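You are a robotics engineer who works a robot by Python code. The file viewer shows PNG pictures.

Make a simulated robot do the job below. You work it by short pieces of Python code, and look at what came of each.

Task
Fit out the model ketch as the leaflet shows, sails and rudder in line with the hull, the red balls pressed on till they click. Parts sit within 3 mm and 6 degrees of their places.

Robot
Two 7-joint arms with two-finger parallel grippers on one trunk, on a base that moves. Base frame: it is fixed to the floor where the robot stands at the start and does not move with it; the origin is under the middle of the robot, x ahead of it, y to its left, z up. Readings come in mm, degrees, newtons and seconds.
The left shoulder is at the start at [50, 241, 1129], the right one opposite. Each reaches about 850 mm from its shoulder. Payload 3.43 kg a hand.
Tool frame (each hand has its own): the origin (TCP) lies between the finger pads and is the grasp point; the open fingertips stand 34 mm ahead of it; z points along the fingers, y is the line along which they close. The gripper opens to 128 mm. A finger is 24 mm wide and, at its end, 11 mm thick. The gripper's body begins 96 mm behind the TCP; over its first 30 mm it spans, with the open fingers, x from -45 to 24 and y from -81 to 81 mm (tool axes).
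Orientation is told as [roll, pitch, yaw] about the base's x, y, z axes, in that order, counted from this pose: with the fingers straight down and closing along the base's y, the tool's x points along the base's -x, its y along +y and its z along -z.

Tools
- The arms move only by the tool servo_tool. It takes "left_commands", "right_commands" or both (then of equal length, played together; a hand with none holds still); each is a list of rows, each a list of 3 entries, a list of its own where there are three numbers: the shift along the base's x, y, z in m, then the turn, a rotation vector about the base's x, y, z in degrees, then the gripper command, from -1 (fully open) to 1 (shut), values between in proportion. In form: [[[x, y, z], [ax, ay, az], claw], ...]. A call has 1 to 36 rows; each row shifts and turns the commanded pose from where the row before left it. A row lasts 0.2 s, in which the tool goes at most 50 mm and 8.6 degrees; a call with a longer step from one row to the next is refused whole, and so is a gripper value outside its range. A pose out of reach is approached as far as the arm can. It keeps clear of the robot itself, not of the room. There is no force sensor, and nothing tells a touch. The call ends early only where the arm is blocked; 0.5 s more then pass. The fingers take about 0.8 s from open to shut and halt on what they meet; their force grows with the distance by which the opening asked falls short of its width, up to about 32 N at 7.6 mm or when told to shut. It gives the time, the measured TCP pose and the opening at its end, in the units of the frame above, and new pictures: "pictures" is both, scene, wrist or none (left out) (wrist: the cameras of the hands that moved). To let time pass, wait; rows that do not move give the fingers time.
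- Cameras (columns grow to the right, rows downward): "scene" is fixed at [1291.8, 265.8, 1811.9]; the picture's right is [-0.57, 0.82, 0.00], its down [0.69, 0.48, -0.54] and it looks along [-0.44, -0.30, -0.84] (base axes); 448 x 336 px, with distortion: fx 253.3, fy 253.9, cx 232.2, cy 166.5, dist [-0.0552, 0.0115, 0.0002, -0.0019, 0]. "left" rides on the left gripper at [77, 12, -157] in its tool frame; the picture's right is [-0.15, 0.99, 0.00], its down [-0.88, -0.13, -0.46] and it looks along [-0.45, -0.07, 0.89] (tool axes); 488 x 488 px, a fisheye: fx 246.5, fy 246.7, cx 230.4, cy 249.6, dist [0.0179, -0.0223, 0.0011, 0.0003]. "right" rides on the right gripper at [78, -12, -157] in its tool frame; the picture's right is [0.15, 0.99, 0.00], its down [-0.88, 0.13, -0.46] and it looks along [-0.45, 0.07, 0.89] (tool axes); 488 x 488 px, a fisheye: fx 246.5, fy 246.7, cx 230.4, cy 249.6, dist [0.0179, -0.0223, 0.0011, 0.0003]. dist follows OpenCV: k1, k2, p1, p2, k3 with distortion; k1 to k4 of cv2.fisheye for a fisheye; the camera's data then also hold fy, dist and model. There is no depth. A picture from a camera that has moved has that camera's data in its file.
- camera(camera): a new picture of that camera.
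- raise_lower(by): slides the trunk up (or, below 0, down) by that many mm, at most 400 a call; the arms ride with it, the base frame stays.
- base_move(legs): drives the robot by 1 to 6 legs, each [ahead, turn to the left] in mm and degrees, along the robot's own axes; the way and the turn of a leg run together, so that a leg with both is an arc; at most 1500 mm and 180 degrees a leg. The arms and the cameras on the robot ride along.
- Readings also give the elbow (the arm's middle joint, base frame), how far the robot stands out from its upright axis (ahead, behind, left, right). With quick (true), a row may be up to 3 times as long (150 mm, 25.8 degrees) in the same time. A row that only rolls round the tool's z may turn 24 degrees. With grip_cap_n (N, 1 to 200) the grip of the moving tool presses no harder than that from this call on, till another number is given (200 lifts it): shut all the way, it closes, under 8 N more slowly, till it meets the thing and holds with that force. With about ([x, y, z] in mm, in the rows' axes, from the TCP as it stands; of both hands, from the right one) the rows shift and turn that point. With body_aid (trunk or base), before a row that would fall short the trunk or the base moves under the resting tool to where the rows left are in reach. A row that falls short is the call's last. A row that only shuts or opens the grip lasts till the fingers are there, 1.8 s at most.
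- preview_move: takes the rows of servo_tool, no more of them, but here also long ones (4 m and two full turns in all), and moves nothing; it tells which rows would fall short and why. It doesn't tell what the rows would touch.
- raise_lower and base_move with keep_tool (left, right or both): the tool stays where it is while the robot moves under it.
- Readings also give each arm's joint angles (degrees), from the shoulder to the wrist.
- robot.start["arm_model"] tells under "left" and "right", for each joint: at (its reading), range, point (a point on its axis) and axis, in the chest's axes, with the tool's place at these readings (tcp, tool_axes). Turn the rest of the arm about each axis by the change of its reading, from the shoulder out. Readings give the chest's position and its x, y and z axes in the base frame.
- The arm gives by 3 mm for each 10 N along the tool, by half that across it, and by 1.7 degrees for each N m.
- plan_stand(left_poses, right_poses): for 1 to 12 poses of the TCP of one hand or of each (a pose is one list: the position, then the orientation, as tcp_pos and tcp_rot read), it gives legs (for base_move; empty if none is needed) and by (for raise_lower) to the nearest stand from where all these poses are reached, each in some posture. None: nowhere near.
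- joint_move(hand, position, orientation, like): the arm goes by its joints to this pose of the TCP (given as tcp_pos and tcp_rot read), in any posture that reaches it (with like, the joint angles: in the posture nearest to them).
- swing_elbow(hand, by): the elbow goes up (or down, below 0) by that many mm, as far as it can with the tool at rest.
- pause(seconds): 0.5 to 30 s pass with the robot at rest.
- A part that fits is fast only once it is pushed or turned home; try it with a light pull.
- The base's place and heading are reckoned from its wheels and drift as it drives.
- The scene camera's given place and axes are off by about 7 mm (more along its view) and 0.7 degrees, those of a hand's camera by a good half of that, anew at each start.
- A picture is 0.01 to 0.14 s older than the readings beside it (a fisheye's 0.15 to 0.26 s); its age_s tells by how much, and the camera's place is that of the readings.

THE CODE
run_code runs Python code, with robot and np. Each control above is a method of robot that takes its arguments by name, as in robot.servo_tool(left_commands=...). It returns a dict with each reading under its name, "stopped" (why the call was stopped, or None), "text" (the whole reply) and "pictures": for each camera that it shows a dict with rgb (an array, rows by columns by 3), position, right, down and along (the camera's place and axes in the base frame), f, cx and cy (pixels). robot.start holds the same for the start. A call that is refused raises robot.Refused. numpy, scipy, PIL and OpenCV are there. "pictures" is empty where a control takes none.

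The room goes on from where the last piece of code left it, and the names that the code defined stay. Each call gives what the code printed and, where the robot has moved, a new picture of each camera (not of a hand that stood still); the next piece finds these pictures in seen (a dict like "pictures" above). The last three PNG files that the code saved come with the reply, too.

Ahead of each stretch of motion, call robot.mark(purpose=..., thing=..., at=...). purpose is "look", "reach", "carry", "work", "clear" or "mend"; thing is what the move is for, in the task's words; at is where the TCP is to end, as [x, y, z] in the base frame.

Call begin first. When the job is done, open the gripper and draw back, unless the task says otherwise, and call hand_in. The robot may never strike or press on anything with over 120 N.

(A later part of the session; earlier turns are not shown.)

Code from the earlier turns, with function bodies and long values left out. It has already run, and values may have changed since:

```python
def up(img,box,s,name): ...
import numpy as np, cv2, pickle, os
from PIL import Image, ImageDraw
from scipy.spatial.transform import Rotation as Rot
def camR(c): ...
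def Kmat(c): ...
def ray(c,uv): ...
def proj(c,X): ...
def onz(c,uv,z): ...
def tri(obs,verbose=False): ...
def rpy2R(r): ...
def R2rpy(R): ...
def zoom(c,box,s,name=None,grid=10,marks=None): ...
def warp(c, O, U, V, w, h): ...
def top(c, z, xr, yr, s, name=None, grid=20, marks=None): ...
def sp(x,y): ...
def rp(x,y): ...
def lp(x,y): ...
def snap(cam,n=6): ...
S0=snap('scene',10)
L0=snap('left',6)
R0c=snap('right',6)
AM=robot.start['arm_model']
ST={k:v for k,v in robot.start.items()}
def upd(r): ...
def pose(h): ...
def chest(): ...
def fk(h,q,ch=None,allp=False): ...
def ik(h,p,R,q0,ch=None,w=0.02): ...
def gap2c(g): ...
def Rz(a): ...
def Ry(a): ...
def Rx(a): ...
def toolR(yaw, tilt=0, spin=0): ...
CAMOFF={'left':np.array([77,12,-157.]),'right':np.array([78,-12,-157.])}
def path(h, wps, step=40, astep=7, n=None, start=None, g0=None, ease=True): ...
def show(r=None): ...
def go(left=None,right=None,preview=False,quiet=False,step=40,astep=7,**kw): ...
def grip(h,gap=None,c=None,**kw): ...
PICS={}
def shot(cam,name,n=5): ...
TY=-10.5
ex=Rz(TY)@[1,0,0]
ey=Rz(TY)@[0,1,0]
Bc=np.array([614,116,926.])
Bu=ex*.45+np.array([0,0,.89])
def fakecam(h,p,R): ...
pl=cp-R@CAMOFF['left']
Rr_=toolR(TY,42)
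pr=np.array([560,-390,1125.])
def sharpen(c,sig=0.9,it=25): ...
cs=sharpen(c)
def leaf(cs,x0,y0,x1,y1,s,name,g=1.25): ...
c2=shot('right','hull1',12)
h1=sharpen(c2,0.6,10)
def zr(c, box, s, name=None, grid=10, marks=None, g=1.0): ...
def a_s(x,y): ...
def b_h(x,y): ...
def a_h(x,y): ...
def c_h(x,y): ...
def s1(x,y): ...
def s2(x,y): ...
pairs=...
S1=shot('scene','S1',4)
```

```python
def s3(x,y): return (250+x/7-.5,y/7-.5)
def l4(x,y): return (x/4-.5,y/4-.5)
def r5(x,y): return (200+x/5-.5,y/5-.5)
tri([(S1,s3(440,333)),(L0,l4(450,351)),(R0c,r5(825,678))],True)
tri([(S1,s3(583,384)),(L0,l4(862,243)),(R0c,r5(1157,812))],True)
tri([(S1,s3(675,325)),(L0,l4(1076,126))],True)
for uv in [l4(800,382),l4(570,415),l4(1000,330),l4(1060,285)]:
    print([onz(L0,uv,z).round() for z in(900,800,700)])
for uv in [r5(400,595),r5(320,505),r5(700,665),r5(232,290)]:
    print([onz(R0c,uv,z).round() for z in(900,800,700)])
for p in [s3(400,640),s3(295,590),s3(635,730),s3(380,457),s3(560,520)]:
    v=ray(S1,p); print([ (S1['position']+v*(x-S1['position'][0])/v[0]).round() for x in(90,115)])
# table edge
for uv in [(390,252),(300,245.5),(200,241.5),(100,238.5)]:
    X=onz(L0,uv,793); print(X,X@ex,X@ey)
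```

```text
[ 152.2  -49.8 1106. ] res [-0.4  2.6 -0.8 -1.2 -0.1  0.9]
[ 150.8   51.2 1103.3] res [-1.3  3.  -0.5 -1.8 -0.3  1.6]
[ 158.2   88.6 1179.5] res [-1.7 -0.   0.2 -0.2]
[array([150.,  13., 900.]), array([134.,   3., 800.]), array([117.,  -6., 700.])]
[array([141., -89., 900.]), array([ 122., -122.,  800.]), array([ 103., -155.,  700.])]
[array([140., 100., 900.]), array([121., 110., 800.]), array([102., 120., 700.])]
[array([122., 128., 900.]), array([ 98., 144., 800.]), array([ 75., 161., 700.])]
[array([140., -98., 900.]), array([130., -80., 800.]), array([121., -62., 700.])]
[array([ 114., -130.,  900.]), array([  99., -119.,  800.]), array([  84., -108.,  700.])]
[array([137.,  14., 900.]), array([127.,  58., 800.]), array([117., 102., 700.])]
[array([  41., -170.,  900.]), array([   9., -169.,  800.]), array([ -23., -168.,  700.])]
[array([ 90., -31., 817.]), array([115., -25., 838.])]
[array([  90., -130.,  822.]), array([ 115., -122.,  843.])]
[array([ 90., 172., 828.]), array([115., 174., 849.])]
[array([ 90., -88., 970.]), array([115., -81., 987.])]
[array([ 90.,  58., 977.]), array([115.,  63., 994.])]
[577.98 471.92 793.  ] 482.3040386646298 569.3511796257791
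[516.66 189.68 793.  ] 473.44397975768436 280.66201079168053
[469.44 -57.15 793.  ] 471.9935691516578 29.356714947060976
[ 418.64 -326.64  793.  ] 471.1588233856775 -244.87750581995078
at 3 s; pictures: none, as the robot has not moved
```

```python
def uv2(u,v,z=0): return ex*u+ey*v+np.array([0,0,z])
def touv(X): X=np.array(X); return np.array([X@ex,X@ey,X[2]])
def stand(u,v,hd,z): return (uv2(u,v,z),Rz(TY+hd))
def ikbest(h,p,R,ch,n=8,seed=0):
    rg=np.array(AM[h]['range']); rs=np.random.RandomState(seed); out=[]
    mid=rg.mean(1); half=(rg[:,1]-rg[:,0])/2
    for i in range(n):
        q0=ST[h+'_joint angles'] if i==0 else mid+half*rs.uniform(-.8,.8,7)
        q,e=ik(h,p,R,q0,ch)
        if e<1: out.append(q)
    return out
tasksL={'cabin':((934,375,825),40,25),'roof':((828,145,825),-35,10),'barrel2':((949,110,828),-10,25),'green':((1011,357,828),10,35),'rudder':((790,420,825),-11,45),
 'slvL':((986,215,845),0,55),'ball1':((818,216,828),0,10),'cabinP':((595,-235,935),-93,25),'roofP':((595,-235,965),-93,10),'greenP':((548,-335,935),-70,35),'rudP':((600,-86,930),-3,45),'slvLP':((589,-332,960),-60,55),
 'ballP':((589,-332,1150),-70,10)}
tasksR={'hatch':((824,-148,828),40,0),'hatchP':((590,-290,940),-3,0),'main':((963,-25,980),20,50),'red':((905,-260,980),-3,0),'yel':((965,-230,950),-3,0),'jib':((902,-390,930),0,0),'slvS':((825,-391,830),0,50),'bow':((575,-540,950),0,0)}
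for st in[(315,-30,0,1230),(312,-30,-15,1230),(312,-30,15,1230),(315,-60,0,1230)]:
    ch=stand(*st); print(st)
    for h,T in(('left',tasksL),('right',tasksR)):
        sh=ch[0]+ch[1]@np.array(AM[h]['point'][1]); s=''
        for k,(p,yaw,t) in T.items():
            R=toolR(TY+yaw,t); W=uv2(*p)-R[:,2]*236
            s+=f'{k}:{np.linalg.norm(W-sh):.0f} '
        print('  ',h,s)
q=np.array(ST['left_joint angles']); 
for q4 in(2,10,20,30,45,144):
    q[3]=q4; pts=fk('left',q,allp=True)[2]; print(q4,np.linalg.norm(pts[5]-pts[1]))
```

```text
(315, -30, 0, 1230)
   left cabin:538 roof:465 barrel2:528 green:567 rudder:428 slvL:495 ball1:446 cabinP:427 roofP:468 greenP:452 rudP:325 slvLP:419 ballP:567 
   right hatch:503 hatchP:232 main:476 red:540 yel:603 jib:554 slvS:392 bow:344 
(312, -30, -15, 1230)
   left cabin:490 roof:410 barrel2:472 green:521 rudder:408 slvL:447 ball1:394 cabinP:379 roofP:423 greenP:418 rudP:299 slvLP:386 ballP:529 
   right hatch:566 hatchP:297 main:539 red:607 yel:670 jib:618 slvS:441 bow:385 
(312, -30, 15, 1230)
   left cabin:599 roof:528 barrel2:591 green:627 rudder:469 slvL:554 ball1:508 cabinP:471 roofP:509 greenP:481 rudP:349 slvLP:448 ballP:600 
   right hatch:446 hatchP:180 main:417 red:483 yel:544 jib:503 slvS:361 bow:331 
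(315, -60, 0, 1230)
   left cabin:544 roof:463 barrel2:524 green:574 rudder:445 slvL:496 ball1:447 cabinP:403 roofP:442 greenP:425 rudP:299 slvLP:392 ballP:541 
   right hatch:512 hatchP:232 main:489 red:542 yel:606 jib:548 slvS:384 bow:321 
2 610.5784877845324
10 611.1456087461162
20 607.6696363709133
30 599.5701672232584
45 578.8963810074416
144 226.819300530513
at 3 s; pictures: none, as the robot has not moved
```

```python
v=ray(S0,s1(718,522)); print('main top',[ (S0['position']+v*(z-S0['position'][2])/v[2]).round() for z in(1000,1030,1060)])
robot.mark(purpose='reach',thing='hatch and cabin (stand at the table)',at=[667,-661,1220])
upd(robot.raise_lower(by=98)); show()
shot('right','hull2',5); shot('left','leaf2',4)
print(ST['stands out'],ST['trunk travel left (down, up)'])
```

```text
main top [array([ 901., -250., 1000.]), array([ 916., -231., 1030.]), array([ 930., -212., 1060.])]
left [ 590.6  107.1 1166.5] [  0.  -68.1 -10.6] gap 128.0 q [106.4, 41.6, -102.8, 120.1, -149.6, 65.0, -91.8] el [286.2, 431.4, 1293.5]
right [ 559.4 -391.  1222.6] [ -0.1 -41.9 -10.4] gap 128.1 q [-25.1, 121.8, 38.4, 102.8, -90.1, 61.7, -131.8] el [138.3, -499.7, 1374.9]
t 4.5 base [1.2, -2.7, 0.2] chest [0.5, -0.2, 1226.5] stopped None
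[639.0, 280.0, 496.0, 571.0] [-398.0, 3.0]
at 4 s; pictures: scene, right, left
```

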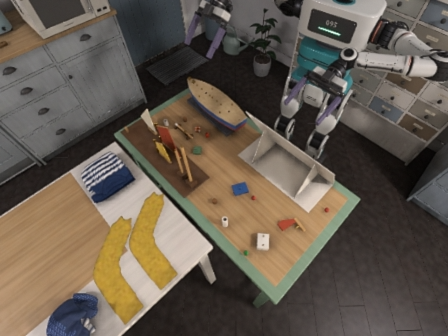

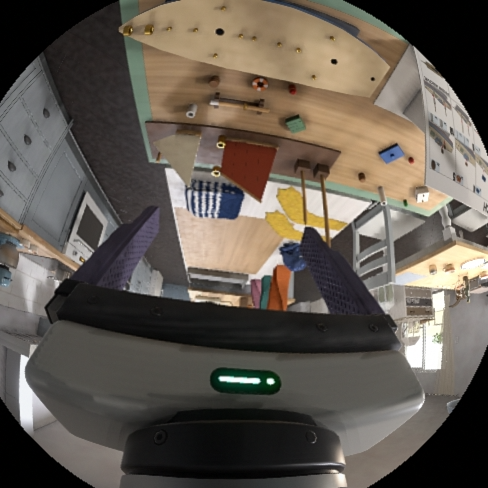

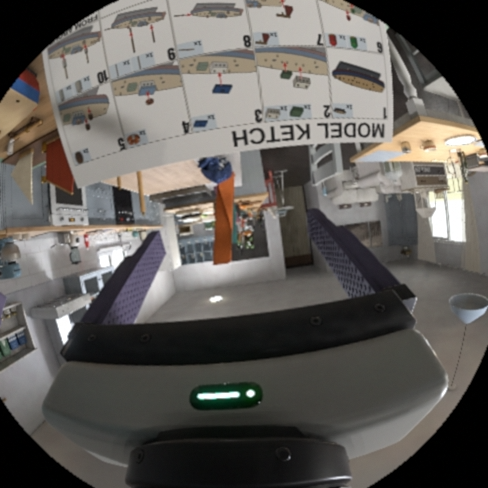

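```python
a=PICS['leaf1']; b=PICS['leaf2']
def l1(x,y): return proj(a,Bc+ey*(230-x/3)+Bu*(170-y/3))
X1=tri([(a,l1(1302,37)),(b,(76,184)),(S0,sp(635,207))],True); X2=tri([(a,l1(78,36)),(b,(393,143)),(S0,sp(1033,493))],True)
print(touv(X1),touv(X2))
if max(X1[2],X2[2])<1085:
    upd(robot.base_move(legs=[[100,-14],[207,-8.7]])); show(); print(touv(ST['chest position']),ST['stands out'])
    shot('right','r3',5); shot('left','l3',4)
```

```text
[ 649.1 -102.6 1065.4] res [-1.2 -0.6  0.7  1.3  1.3  1.9]
[ 726.   305.6 1067.4] res [-0.3  0.5  0.1 -0.5  0.2  0.4]
[ 656.97   17.41 1065.4 ] [ 658.19  432.83 1067.43]
left [ 880.1 -202.2 1166.8] [  0.8 -68.  -34.3] gap 128.0 q [106.6, 41.9, -102.8, 120.1, -149.2, 64.4, -92.6] el [722.8, 216.4, 1291.1]
right [ 661.  -649.1 1224. ] [  0.  -41.9 -32.9] gap 128.1 q [-25.0, 121.8, 38.4, 102.8, -90.0, 61.7, -131.8] el [231.2, -589.2, 1379.2]
t 7.5 base [294.7, -76.9, -22.5] chest [294.1, -76.0, 1225.3] stopped None
[ 303.03  -21.13 1225.3 ] [639.0, 280.0, 498.0, 571.0]
at 7 s; pictures: scene, right, left
```

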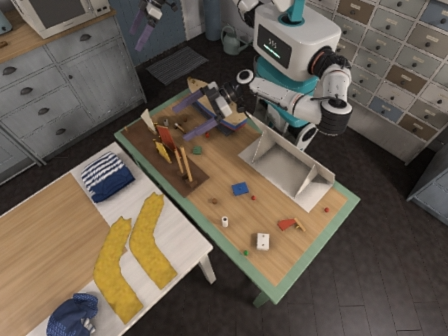

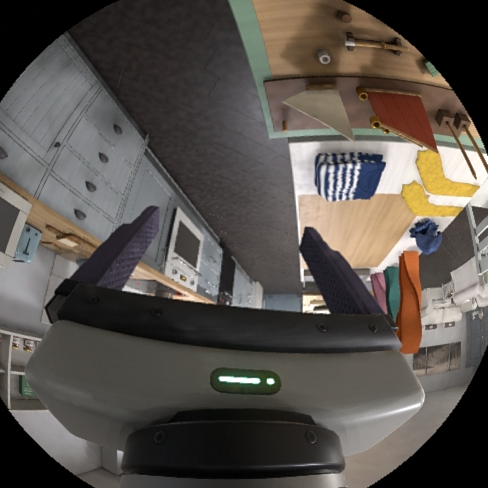

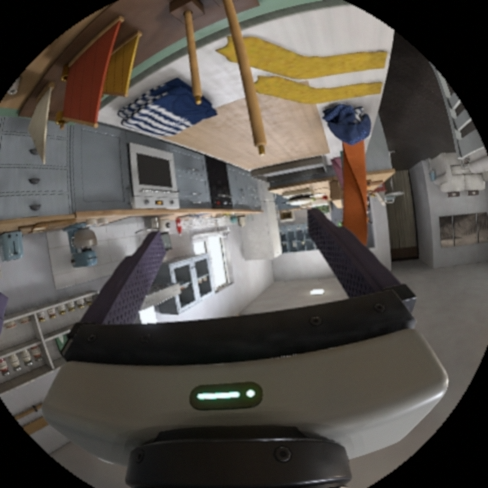

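```python
a=top(h1,815,(745,825),(-340,-255),8); b=top(sharpen(PICS['hull2'],.6,10),815,(745,825),(-340,-255),8)
def hcat(ims,name):
    W=sum(i.width for i in ims); H=max(i.height for i in ims); o=Image.new('RGB',(W,H)); x=0
    for i in ims: o.paste(i,(x,0)); x+=i.width
    o.save(name)
hcat([a,b],'a.png')
leaf(cs,335,120,820,380,10,'b.png'); leaf(cs,85,480,335,640,16,'c.png')
```

```text
at 7 s; pictures: a.png, b.png, c.png
```

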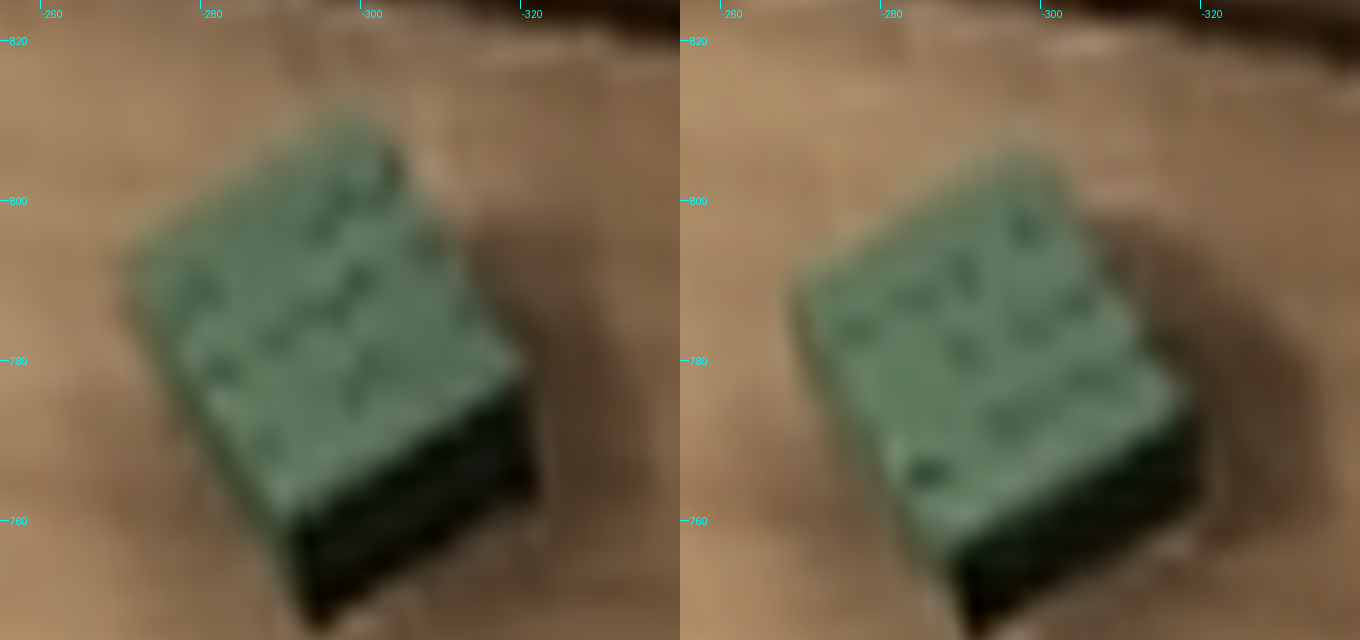

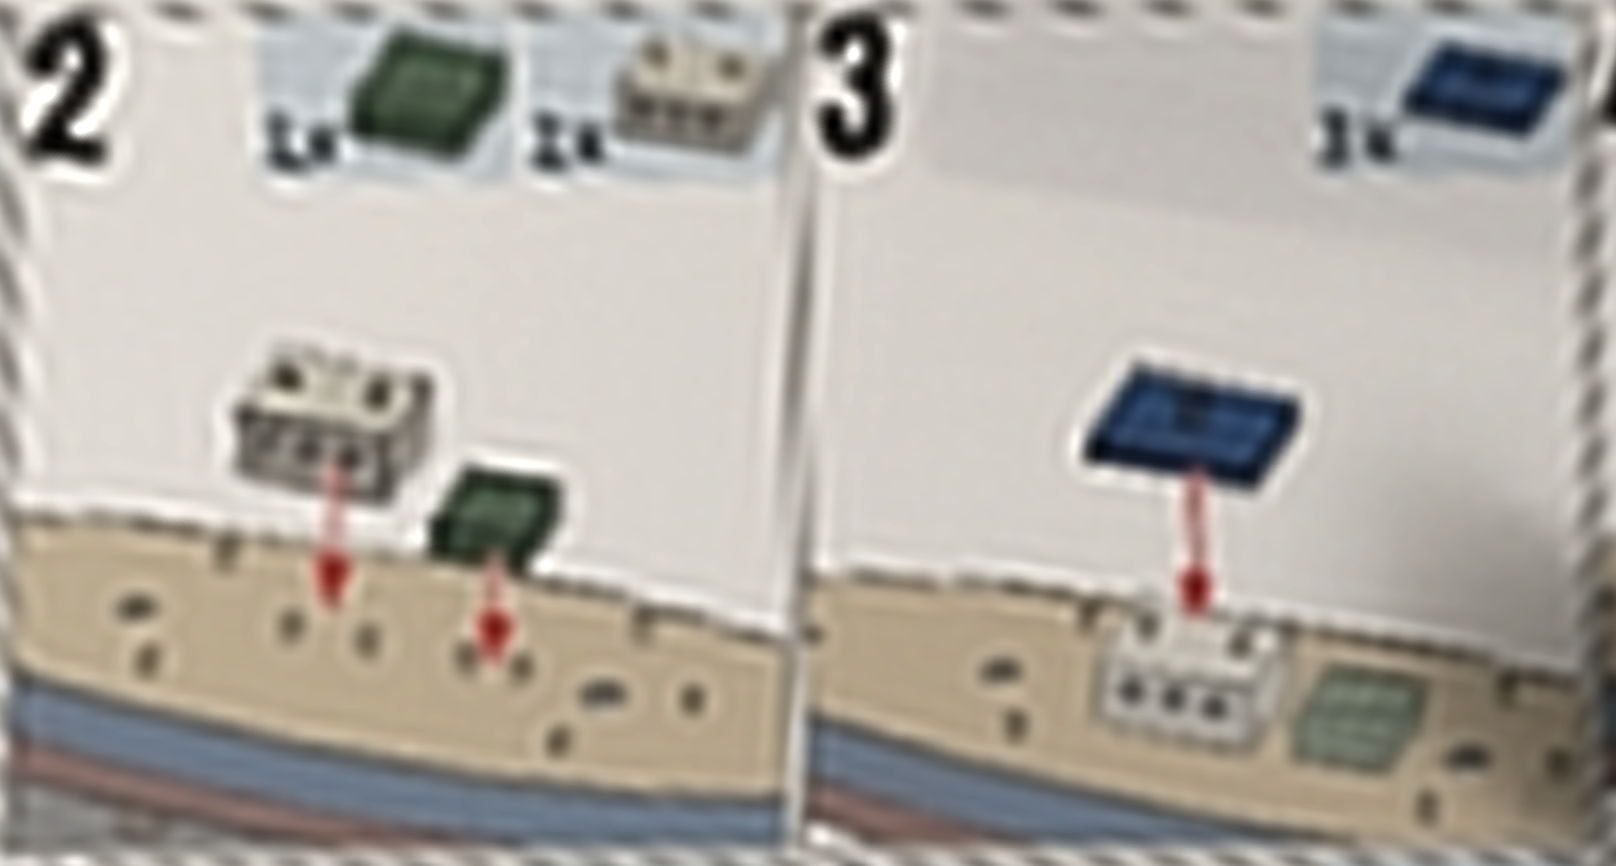

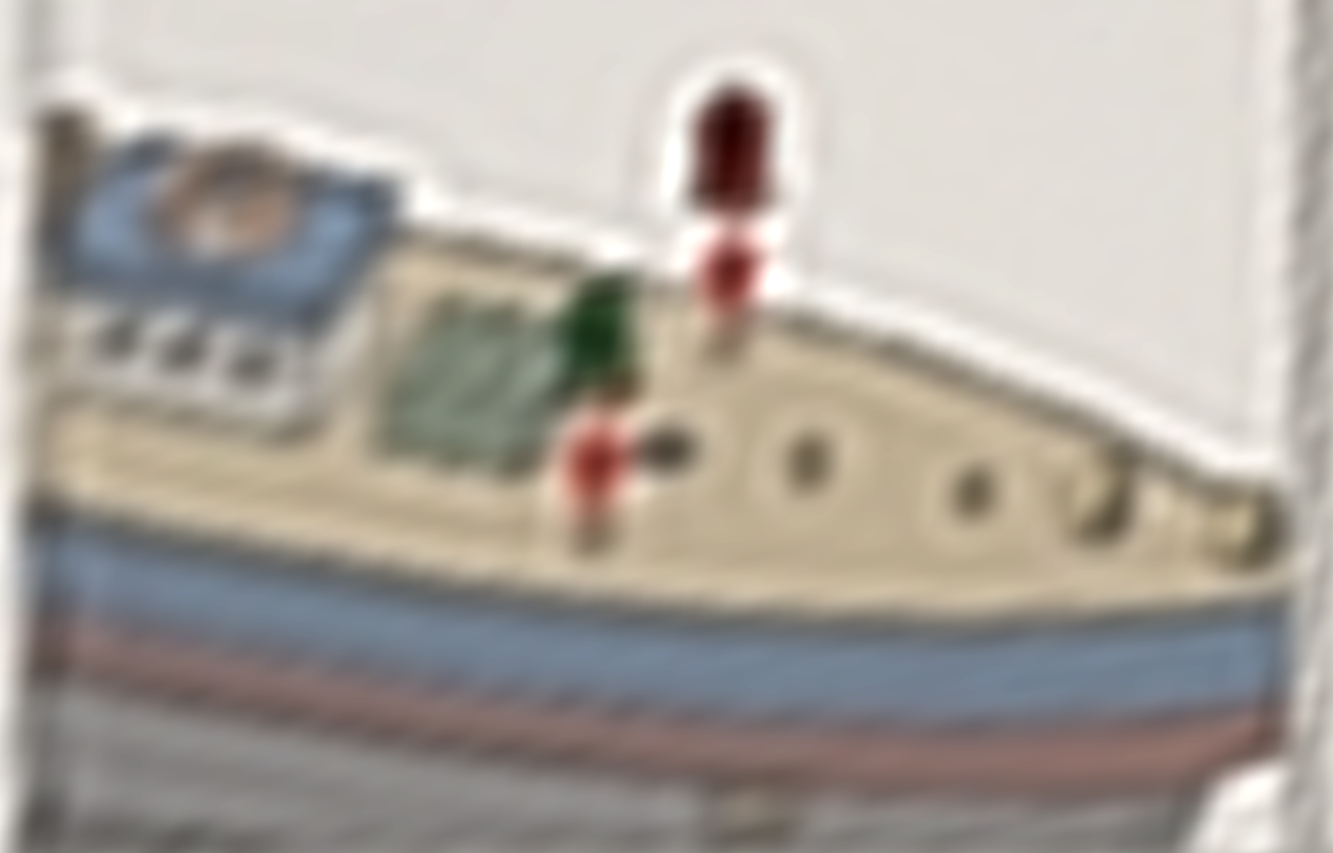

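```python
def leafim(c,x0,y0,x1,y1,s,off=(0,0)):
    O=Bc+ey*(230-(x0+off[0])/3)+Bu*(170-(y0+off[1])/3)
    im=warp(c,O,-ey/s,-Bu/s,int((x1-x0)/3*s),int((y1-y0)/3*s)).astype(float)
    lo,hi=np.percentile(im,[1,75]); return Image.fromarray(np.clip((im-lo)/(hi-lo)*255,0,255).astype(np.uint8))
cen=[(464,149),(484,275),(743,336),(982,325),(1265,310),(178,552)]
l2=sharpen(PICS['leaf2'],.9,12)
rows=[]
o=Image.new('RGB',(6*260,2*260))
for j,cc in enumerate([sharpen(PICS['leaf1'],.9,15),l2]):
    for i,(x,y) in enumerate(cen):
        o.paste(leafim(cc,x-32,y-32,x+32,y+32,12),(i*260,j*260))
o.save('a.png')
zr(sharpen(PICS['r3'],.6,10),(270,0,488,190),6.5,'b.png',g=1.3)
zr(sharpen(PICS['l3'],.9,15),(20,0,300,180),5,'c.png',g=1.3)
```

```text
at 7 s; pictures: a.png, b.png, c.png
```

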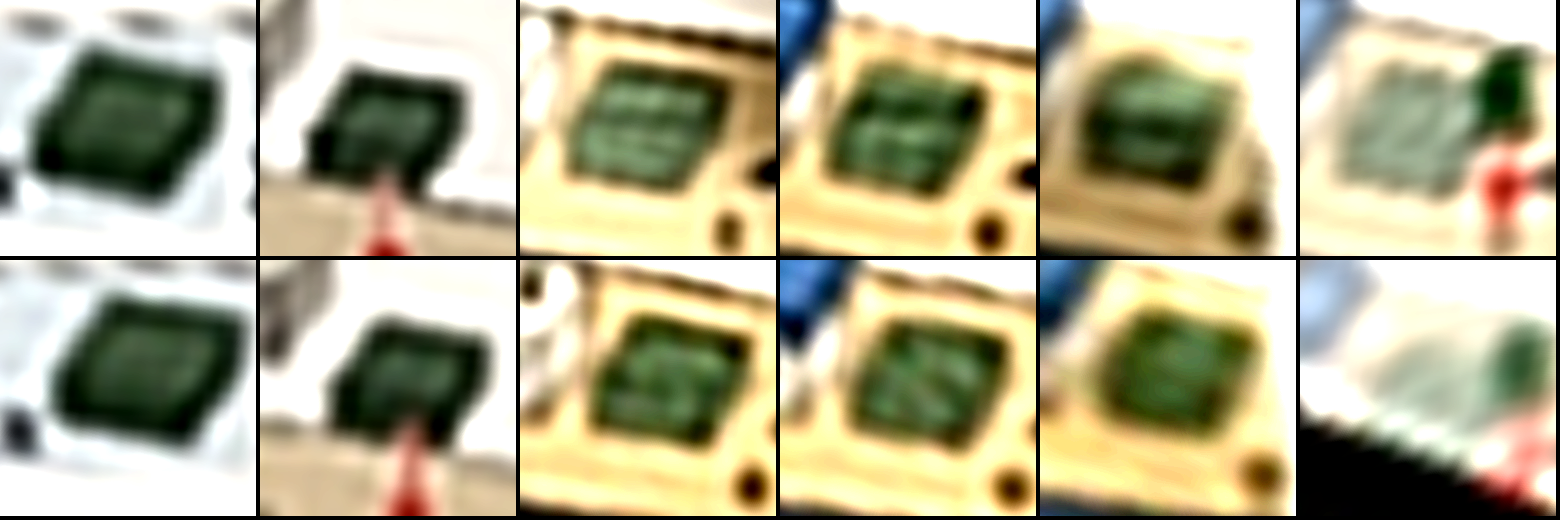

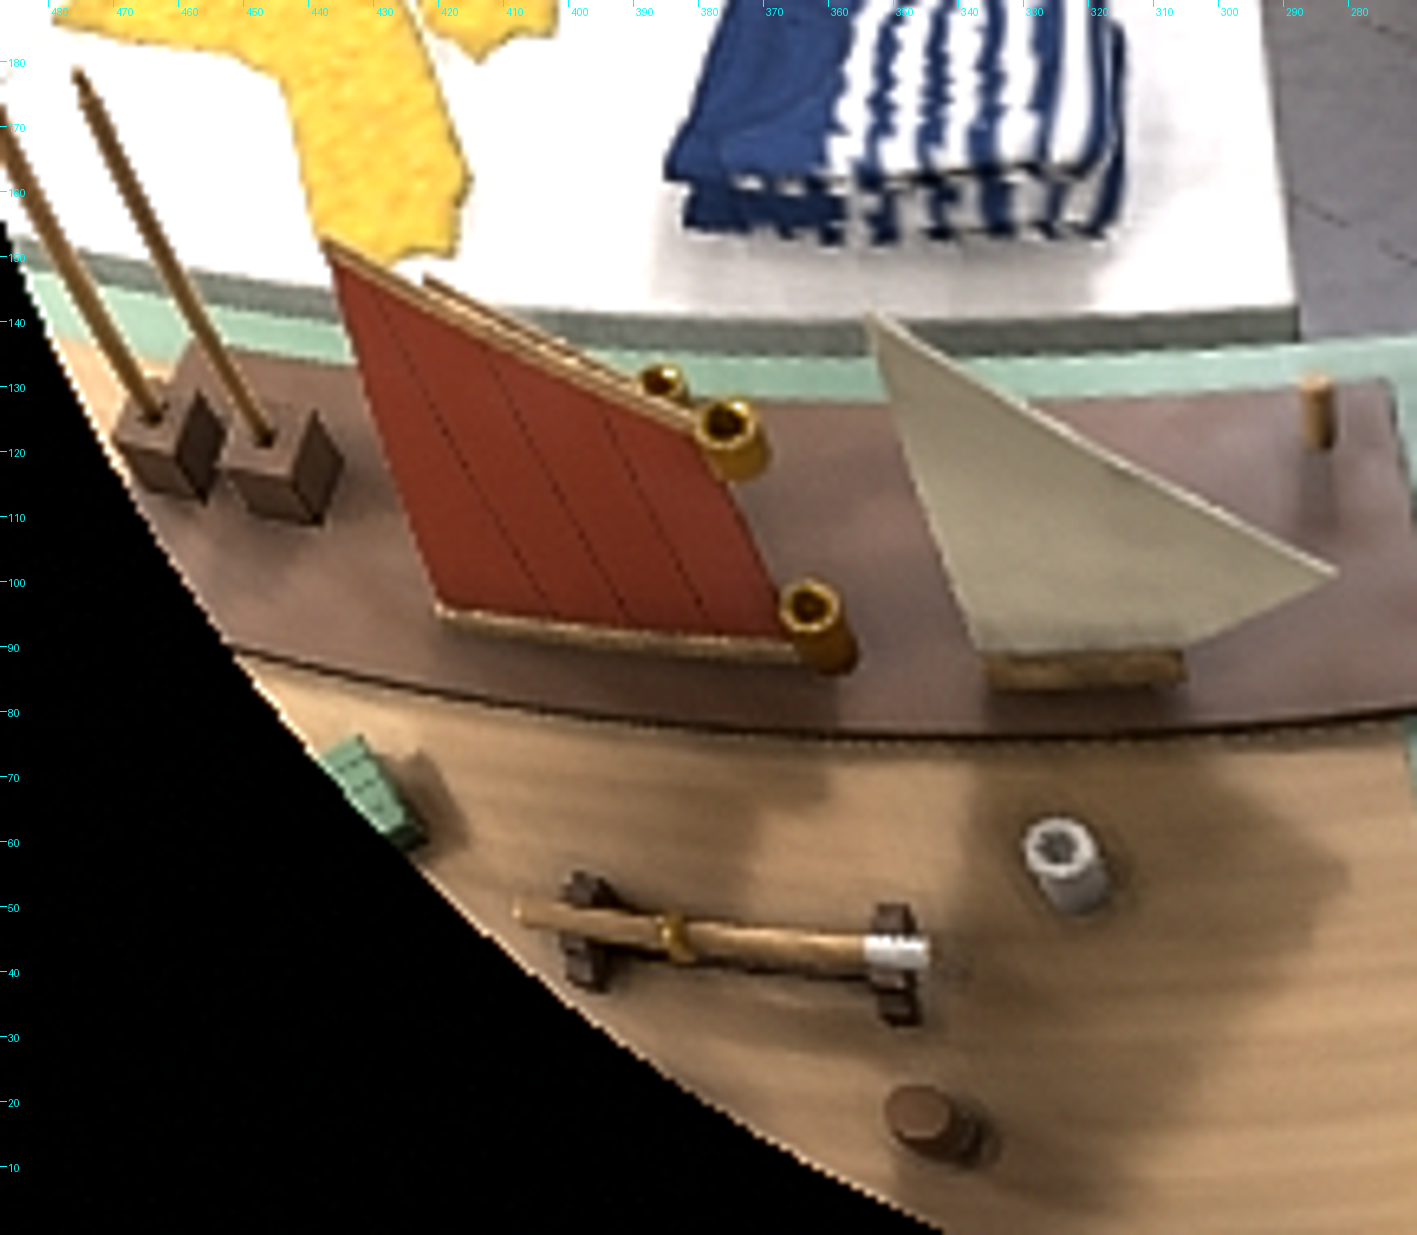

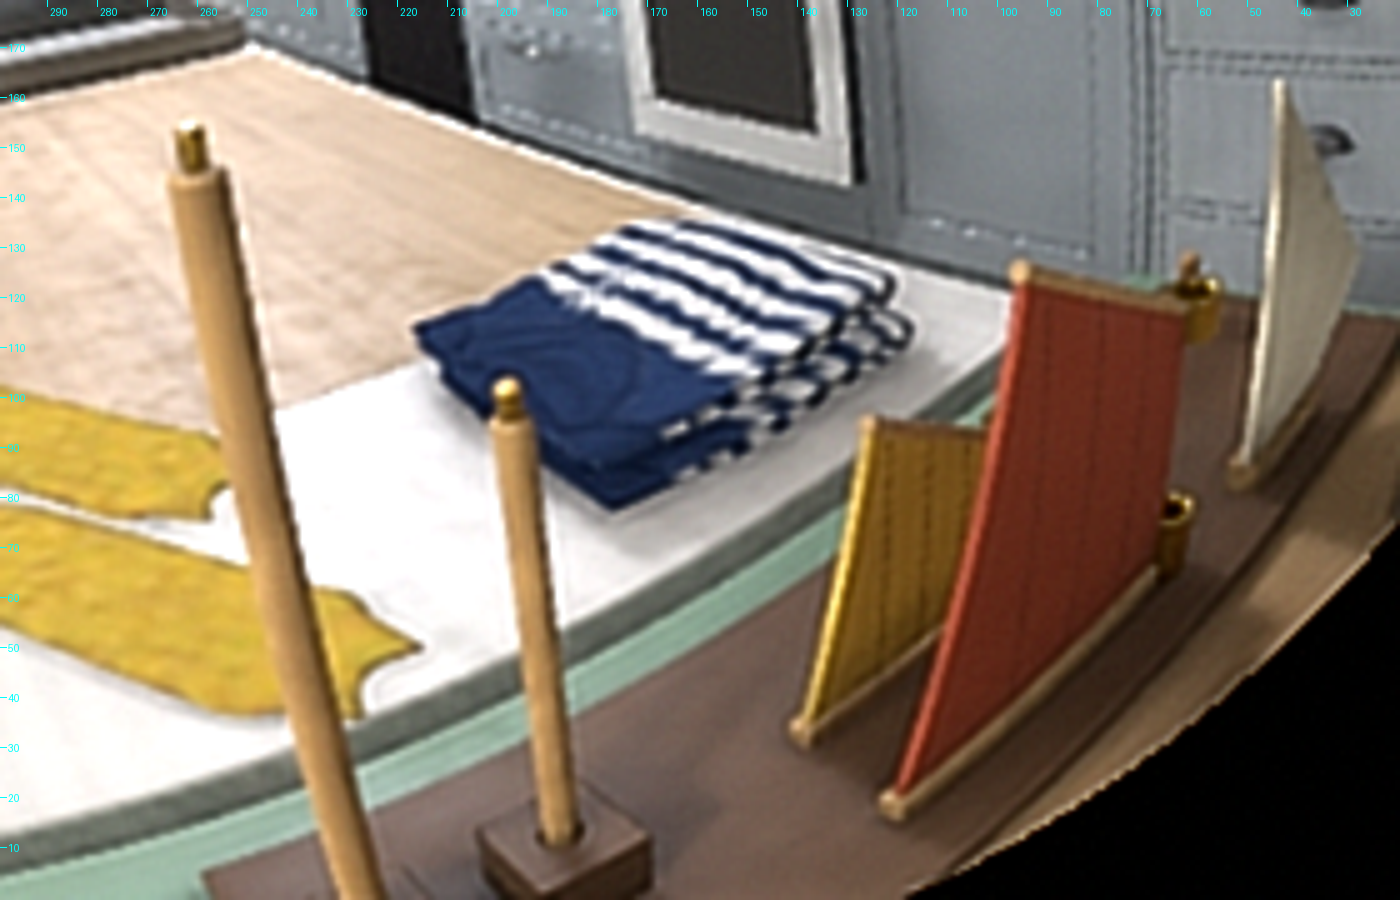

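```python
def jac(h,q,ch=None):
    m=AM[h]; R=np.eye(3); t=np.zeros(3); ps=[];ax=[]
    for i in range(7):
        p=np.array(m['point'][i]); a=np.array(m['axis'][i]); a=a/np.linalg.norm(a)
        ps.append(R@p+t); ax.append(R@a)
        Ri=Rot.from_rotvec(a*np.radians(q[i]-m['at'][i])).as_matrix(); t=t+R@(p-Ri@p); R=R@Ri
    cp,cR=ch if ch is not None else chest()
    Pt=R@np.array(m['tcp'])+t
    J=np.array([np.r_[cR@np.cross(a,Pt-p),cR@a*300] for a,p in zip(ax,ps)]).T
    return cp+cR@Pt,cR@R@np.array(m['tool_axes']).T,J,np.array([cp+cR@p for p in ps])
def sim(h,rows,q0=None,start=None,ch=None,k=0.0,sub=3):
    q=np.array(ST[h+'_joint angles'] if q0 is None else q0,float); rg=np.array(AM[h]['range']); mid=rg.mean(1); half=(rg[:,1]-rg[:,0])/2
    p,R=jac(h,q,ch)[:2] if start is None else start
    out=[]
    for r in rows:
        for s in range(sub):
            p=p+np.array(r[0])*1000/sub; R=Rot.from_rotvec(np.radians(r[1])/sub).as_matrix()@R
            for it in range(3):
                Pt,RR,J,pts=jac(h,q,ch); e=np.r_[p-Pt,Rot.from_matrix(R@RR.T).as_rotvec()*300]
                w=np.ones(7)
                for rep in range(3):
                    Jw=J*w; Ji=w[:,None]*Jw.T@np.linalg.inv(Jw@Jw.T+25*np.eye(6)); dq=np.degrees(Ji@e)
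                    if it==0 and k: dq+=(np.eye(7)-Ji@J)@(-k*((q-mid)/half)**3*w)
                    bad=((q+dq>rg[:,1])|(q+dq<rg[:,0]))&(w>0)
                    if not bad.any(): break
                    w[bad]=0
                q=np.clip(q+dq,rg[:,0],rg[:,1])
        Pt,RR,J,pts=jac(h,q,ch); out.append((q.copy(),pts,Pt,RR,np.linalg.norm(p-Pt)))
    return out
ch0=(np.array([-.6,-.5,1129.5]),np.eye(3))
for h,tp,tR,act in(('left',pl,toolR(TY,68),[105.9,41.8,-102.2,120.2,-149.7,65.2,-92.3]),('right',pr,Rr_,[-25.1,121.9,38.3,102.7,-89.9,61.6,-132.0])):
    st=(np.array(robot.start[h+'_tcp_pos']),rpy2R(robot.start[h+'_tcp_rot']))
    rows,_=path(h,[(tp,tR)],start=st,n=11)
    for k in(0,0.3,1,3):
        o=sim(h,rows,robot.start[h+'_joint angles'],None,ch0,k); print(h,k,o[-1][0].round(),o[-1][1][3].round())
    print(act)
```

```text
left 0 [  93.   42.  -87.  120. -151.   70. -102.] [ 291.  435. 1142.]
left 0.3 [  94.   43.  -88.  120. -151.   69. -101.] [ 291.  435. 1147.]
left 1 [  97.   43.  -91.  120. -150.   69. -100.] [ 290.  435. 1157.]
left 3 [ 101.   42.  -96.  120. -150.   67.  -96.] [ 288.  435. 1173.]
[105.9, 41.8, -102.2, 120.2, -149.7, 65.2, -92.3]
right 0 [ -25.  122.   38.  103.  -90.   61. -132.] [ 138. -498. 1281.]
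right 0.3 [ -25.  122.   38.  103.  -90.   61. -132.] [ 138. -498. 1281.]
right 1 [ -25.  122.   38.  103.  -90.   61. -132.] [ 137. -497. 1283.]
right 3 [ -24.  123.   36.  103.  -89.   60. -132.] [ 136. -495. 1287.]
[-25.1, 121.9, 38.3, 102.7, -89.9, 61.6, -132.0]
at 7 s; pictures: none, as the robot has not moved
```

```python
from scipy.spatial import cKDTree
def seg(a,b,d=4):
    a=np.array(a,float);b=np.array(b,float); n=max(2,int(np.linalg.norm(b-a)/d)+1); return np.linspace(a,b,n)
def quad(a,b,c,d,st=6):
    return np.vstack([seg(p,q,st) for p,q in zip(*(lambda n:(np.linspace(a,d,n),np.linspace(b,c,n)))(max(2,int(max(np.linalg.norm(np.subtract(d,a)),np.linalg.norm(np.subtract(c,b)))/st)+1)))])
OB={}
OB['board']=np.vstack([quad(uv2(512,13,793),uv2(512,440,793),uv2(658,440,1069),uv2(658,13,1069))]+[quad(uv2(520,v,793),uv2(690,v,793),uv2(640,v,1020),uv2(638,v,1020)) for v in(85,360)])
OB['main']=seg([942,-200,800],[942,-200,1088]); OB['miz']=seg([931,-257,800],[931,-257,1010])
OB['red']=quad([860,-335,805],[834,-485,805],[834,-485,940],[853,-368,1000])
OB['yel']=quad([918,-345,805],[895,-460,805],[895,-460,890],[912,-372,935])
OB['jib']=quad([822,-524,805],[800,-645,860],[820,-526,990],[820,-525,990])
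hx=Rz(-103.5)@[1,0,0]; hy=Rz(-103.5)@[0,1,0]; H0=np.array([521,-436,905.])
OB['deck']=np.vstack([seg(H0+hx*s-hy*w,H0+hx*s+hy*w,6) for s in np.arange(-268,160,6) for w in [np.interp(s,[-268,-150,-60,20,100,160],[36,62,70,62,38,5])]])
def boxd(Q,lo,hi):
    lo=np.array(lo);hi=np.array(hi); d=np.maximum(lo-Q,Q-hi); return np.linalg.norm(np.maximum(d,0),axis=1)+np.minimum(d.max(1),0)
def capd(Q,a,b,r):
    t=np.clip((Q-a)@(b-a)/((b-a)@(b-a)),0,1); return np.linalg.norm(Q-a-t[:,None]*(b-a),axis=1)-r
def handd(h,Q,p,R,gap):
    T=(Q-p)@R; g=gap/2
    d={'fing':np.minimum.reduce([boxd(T*[1,s,1],[-12,g,z0],[12,g+t,z1]) for s in(1,-1) for t,z0,z1 in((11,0,34),(17,-96,0))]),
       'body':np.minimum(boxd(T,[-45,-85,-128],[26,85,-94]),boxd(T,[-45,-80,-175],[40,80,-126])),
       'cam':capd(T,np.array([40,0,-185.]),CAMOFF[h]+[3,0,-12],28),
       'wrist':capd(T,np.array([0,0,-170.]),np.array([0,0,-236.]),48)}
    return d
def clear(h,wps,k=2,q0=None,start=None,g0=None,skip=(),ch=None,step=40,verbose=True):
    rows,_=path(h,wps,step=step,start=start,g0=g0); o=sim(h,rows,q0,None,ch,k,2); res={}
    for i,(q,pts,p,R,e) in enumerate(o):
        gap=(1-rows[i][2])*64
        for nm,Q in OB.items():
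            if nm in skip: continue
            d=handd(h,Q,p,R,gap); d['upper']=capd(Q,pts[1],pts[3],60); d['fore']=capd(Q,pts[3],pts[5],52)
            for part,v in d.items():
                m=v.min()
                if m<res.get(nm,(1e9,))[0]: res[nm]=(round(m),part,i)
    rg=np.array(AM[h]['range']); Qs=np.array([x[0] for x in o]); mar=np.minimum(Qs-rg[:,0],rg[:,1]-Qs).min(0)
    if verbose: print(h,len(rows),'rows; end q',o[-1][0].round(),'elbow',touv(o[-1][1][3]).round(),'maxerr',round(max(x[4] for x in o),1),'margins',mar.round(),'\n   ',{k:v for k,v in res.items() if v[0]<80})
    return o
wl=[([900,-30,1210],toolR(-10,50,-90),gap2c(110)),([945,175,1030],toolR(29,25,180),gap2c(90))]
o=clear('left',wl)
clear('left',wl+[([975,191,830],None)])
wr=[([760,-310,1040],toolR(-59,0),gap2c(80))]
clear('right',wr); clear('right',wr+[([783,-296,830],None)]);
go(left=wl,right=wr,preview=True);
```

```text
left 34 rows; end q [  82.   71.  -77.   99. -116.   91.   78.] elbow [ 580.  459. 1213.] maxerr 0.0 margins [64. 66. 45. 20. 15. 16. 82.] 
    {'main': (70, 'fing', 0)}
left 39 rows; end q [  63.   62.  -85.   81. -126.   63.   82.] elbow [ 600.  433. 1154.] maxerr 0.0 margins [64. 66. 45. 20. 15. 16. 82.] 
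    {'board': (2, 'fore', 38), 'main': (70, 'fing', 0)}
right 11 rows; end q [-65. 146.  68. 101. -72.  68. -82.] elbow [ 509. -473. 1333.] maxerr 82.7 margins [ 1.  1. 72. 40. 76. 32. 44.] 
    {}
right 17 rows; end q [-65. 147.  43. 109. -80.  38. -79.] elbow [ 512. -474. 1323.] maxerr 169.2 margins [ 1.  0. 71. 35. 76. 30. 44.] 
    {'deck': (15, 'fing', 16)}
34 rows: right hand would fall short: row 22, 23, 24, 25, 26, 27, 28, 29, 30, 31, 32, 33, 34 (row 22: joint 1, 2 at its end (1 is at the shoulder); short by 13.0 mm and 2.0 degrees; another posture of the arm reaches the last pose; with body_aid the robot looks for a place from which the rows are in reach)
at 7 s; pictures: scene
```

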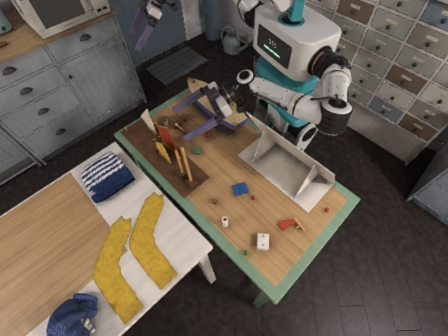

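```python
pA=np.array([620,-400,1120.]); RA=toolR(-70,0)
sols=ikbest('right',pA,RA,None,n=40)
for q in sorted(sols,key=lambda q:q[0]):
    print(q.round(),touv(fk('right',q,allp=True)[2][3]).round())
print(ST['right_joint angles'])
```

```text
[-63. 139.  80. 105. 111. -93. 110.] [ 478. -499. 1334.]
[-42. 146.  52. 105. -54.  76. -79.] [ 451. -463. 1415.]
[-42. 146.  52. 105. 126. -76. 101.] [ 451. -463. 1415.]
[-42. 146.  52. 105. 126. -76. 101.] [ 451. -463. 1415.]
[-42. 146.  52. 105. -54.  76. -79.] [ 451. -463. 1415.]
[-42. 146.  52. 105. 126. -76. 101.] [ 451. -463. 1415.]
[-42. 146.  52. 105. 126. -76. 101.] [ 451. -463. 1415.]
[ 90.  39. -65. 105. -83. 114. -65.] [ 513. -495. 1232.]
[ 90.  39. -65. 105. -83. 114. -65.] [ 513. -495. 1232.]
[ 90.  39. -65. 105. -83. 114. -65.] [ 513. -495. 1232.]
[  90.   39.  -65.  105.   97. -114.  115.] [ 513. -495. 1232.]
[  90.   39.  -65.  105.   97. -114.  115.] [ 513. -495. 1232.]
[  90.   39.  -65.  105.   97. -114.  115.] [ 513. -495. 1232.]
[  90.   39.  -65.  105.   97. -114.  115.] [ 513. -495. 1232.]
[  90.   39.  -65.  105.   97. -114.  115.] [ 513. -495. 1232.]
[ 99.  41. -77. 105. -78. 107. -66.] [ 501. -502. 1267.]
[106.  42. -86. 105. -74. 101. -67.] [ 491. -504. 1294.]
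[109.  42. -90. 105. -73.  98. -68.] [ 487. -503. 1306.]
[114.  42. -95. 105. -70.  95. -69.] [ 482. -502. 1321.]
[114.  42. -96. 105. 110. -95. 111.] [ 482. -501. 1322.]
[114.  42. -96. 105. -70.  95. -69.] [ 482. -501. 1322.]
[ 150.   23. -146.  105.  -38.   65.  -91.] [ 434. -406. 1470.]
[-25.0, 121.8, 38.4, 102.8, -90.0, 61.7, -131.8]
at 7 s; pictures: none, as the robot has not moved
```

```python
qt,e=ik('right',pA,RA,[120,41,-102,105,-66,90,-71]); q0=np.array(ST['right_joint angles'])
for s in np.linspace(0,1,7):
    Pp,RR,pts=fk('right',q0+(qt-q0)*s,allp=True); print(Pp.round(),RR[:,2].round(2),pts[3].round())
robot.mark(purpose='reach',thing='hatch',at=[783,-296,830])
try:
    upd(robot.joint_move(hand='right',position=pA.tolist(),orientation=R2rpy(RA).tolist(),like=qt.tolist())); show()
    shot('right','r4',6)
except robot.Refused as e: print('refused',e)
```

```text
[ 662. -650. 1222.] [ 0.56 -0.36 -0.74] [ 231. -589. 1376.]
[ 566. -717. 1189.] [ 0.5  -0.32 -0.81] [ 155. -596. 1327.]
[ 544. -695. 1123.] [ 0.52 -0.09 -0.85] [ 138. -607. 1255.]
[ 586. -609. 1084.] [ 0.5   0.2  -0.84] [ 181. -620. 1199.]
[ 629. -499. 1085.] [ 0.36  0.39 -0.85] [ 259. -627. 1194.]
[ 638. -415. 1101.] [ 0.16  0.33 -0.93] [ 336. -615. 1248.]
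[ 620. -400. 1120.] [ 0.  0. -1.] [ 376. -575. 1344.]
left [ 880.6 -202.5 1166.9] [  0.8 -68.  -34.2] gap 128.0 q [106.7, 41.9, -102.7, 120.1, -149.0, 64.4, -92.7] el [722.8, 216.4, 1291.1]
right [ 619.8 -399.8 1121.2] [ -0.1  -0.2 -70.1] gap 128.1 q [117.4, 41.3, -100.3, 105.2, -68.3, 92.7, -70.0] el [383.7, -578.6, 1335.7]
t 12.6 base [295.0, -77.0, -22.5] chest [294.6, -76.5, 1225.2] stopped None
at 13 s; pictures: scene, right
```

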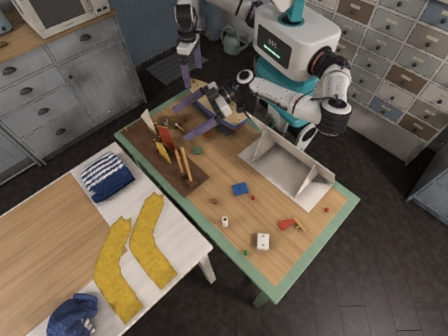

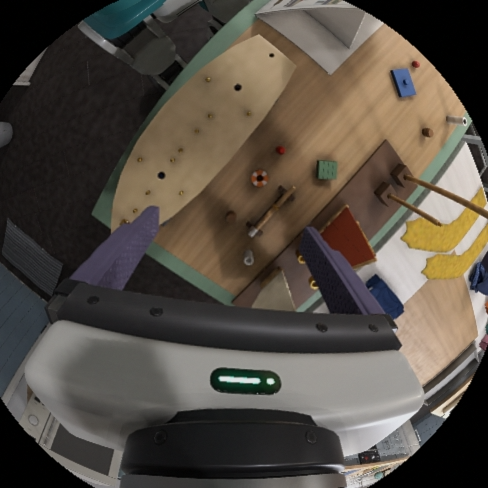

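```python
wl=[([900,-30,1210],toolR(-10,50,-90),gap2c(110)),([945,175,1030],toolR(29,25,180),gap2c(90))]
wr=[([740,-320,1060],toolR(-62,0),gap2c(80)),([772,-292,935],toolR(-59,0),gap2c(70))]
clear('right',wr); r=go(left=wl,right=wr,preview=True,astep=8)
if 'short' not in r['text']:
    robot.mark(purpose='reach',thing='hatch (right hand) and cabin (left hand)',at=[783,-296,830])
    go(left=wl,right=wr,astep=8); shot('right','r5',6); shot('left','l5',10)
```

```text
right 9 rows; end q [  93.    7. -106.   68.  -81.   77.  -84.] elbow [ 602. -351. 1236.] maxerr 0.0 margins [54. 30. 41. 41. 83. 23. 88.] 
    {'miz': (72, 'body', 8), 'red': (67, 'body', 8)}
30 rows: every row is in reach
left rows 30 err [ 1.  -1.8  0.8] [ 0.3 -0.   0. ]
right rows 30 err [ 0.1 -0.1 -1.2] [ 0.   0.  -0.1]
left [ 946.   173.2 1030.8] [  -0.3   25.2 -151.1] gap 89.8 q [75.6, 69.5, -69.0, 99.3, -118.6, 93.4, 77.4] el [656.6, 343.8, 1203.2]
right [ 772.1 -292.1  933.8] [  0.    0.  -59.1] gap 70.5 q [93.3, 6.8, -106.9, 68.4, -80.7, 76.0, -83.5] el [528.1, -453.7, 1242.0]
t 19.3 base [295.0, -77.0, -22.5] chest [293.9, -77.1, 1227.6] stopped None
at 19 s; pictures: scene, right, left
```

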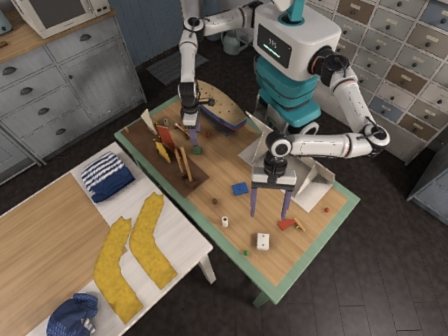

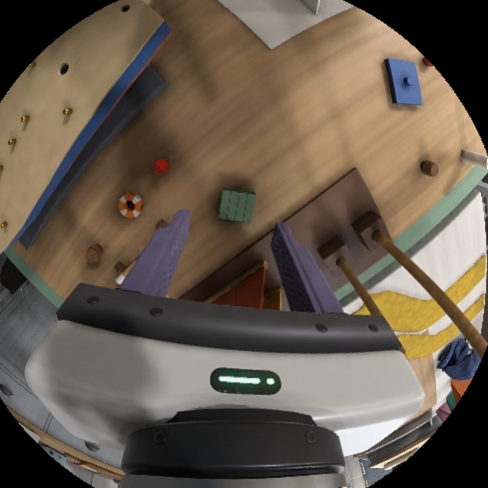

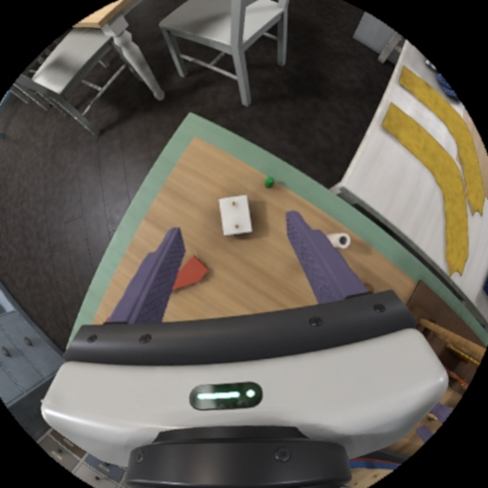

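```python
zr(PICS['r5'],(0,0,300,290),4.6,'a.png',g=1.2)
zr(PICS['r5'],(200,40,488,290),4.8,'b.png',g=1.2)
zr(PICS['r4'],(90,10,440,290),4.2,'c.png',g=1.3)
def he(c): return c['R'].T@(c['position']-c['tcp']), c['R'].T@camR(c)
for h in('left','right'):
    cs_=[c for c in PICS.values() if c.get('cam')==h]
    T=np.array([he(c)[0] for c in cs_]); Rm=Rot.from_matrix([he(c)[1] for c in cs_]); m=Rm.mean()
    print(h,T.mean(0),T.std(0),np.degrees((Rm*m.inv()).as_rotvec()).std(0),m.as_matrix().round(4).tolist())
```

```text
left [  77.88   11.65 -156.79] [0.28 0.5  0.47] [0.13 0.07 0.06] [[-0.146, -0.8806, -0.4509], [0.9893, -0.1299, -0.0665], [0.0, -0.4558, 0.8901]]
right [  77.42  -10.81 -156.21] [0.41 0.87 0.73] [0.06 0.08 0.05] [[0.146, -0.8805, -0.4509], [0.9893, 0.1302, 0.0662], [0.0004, -0.4557, 0.8901]]
at 19 s; pictures: a.png, b.png, c.png
```

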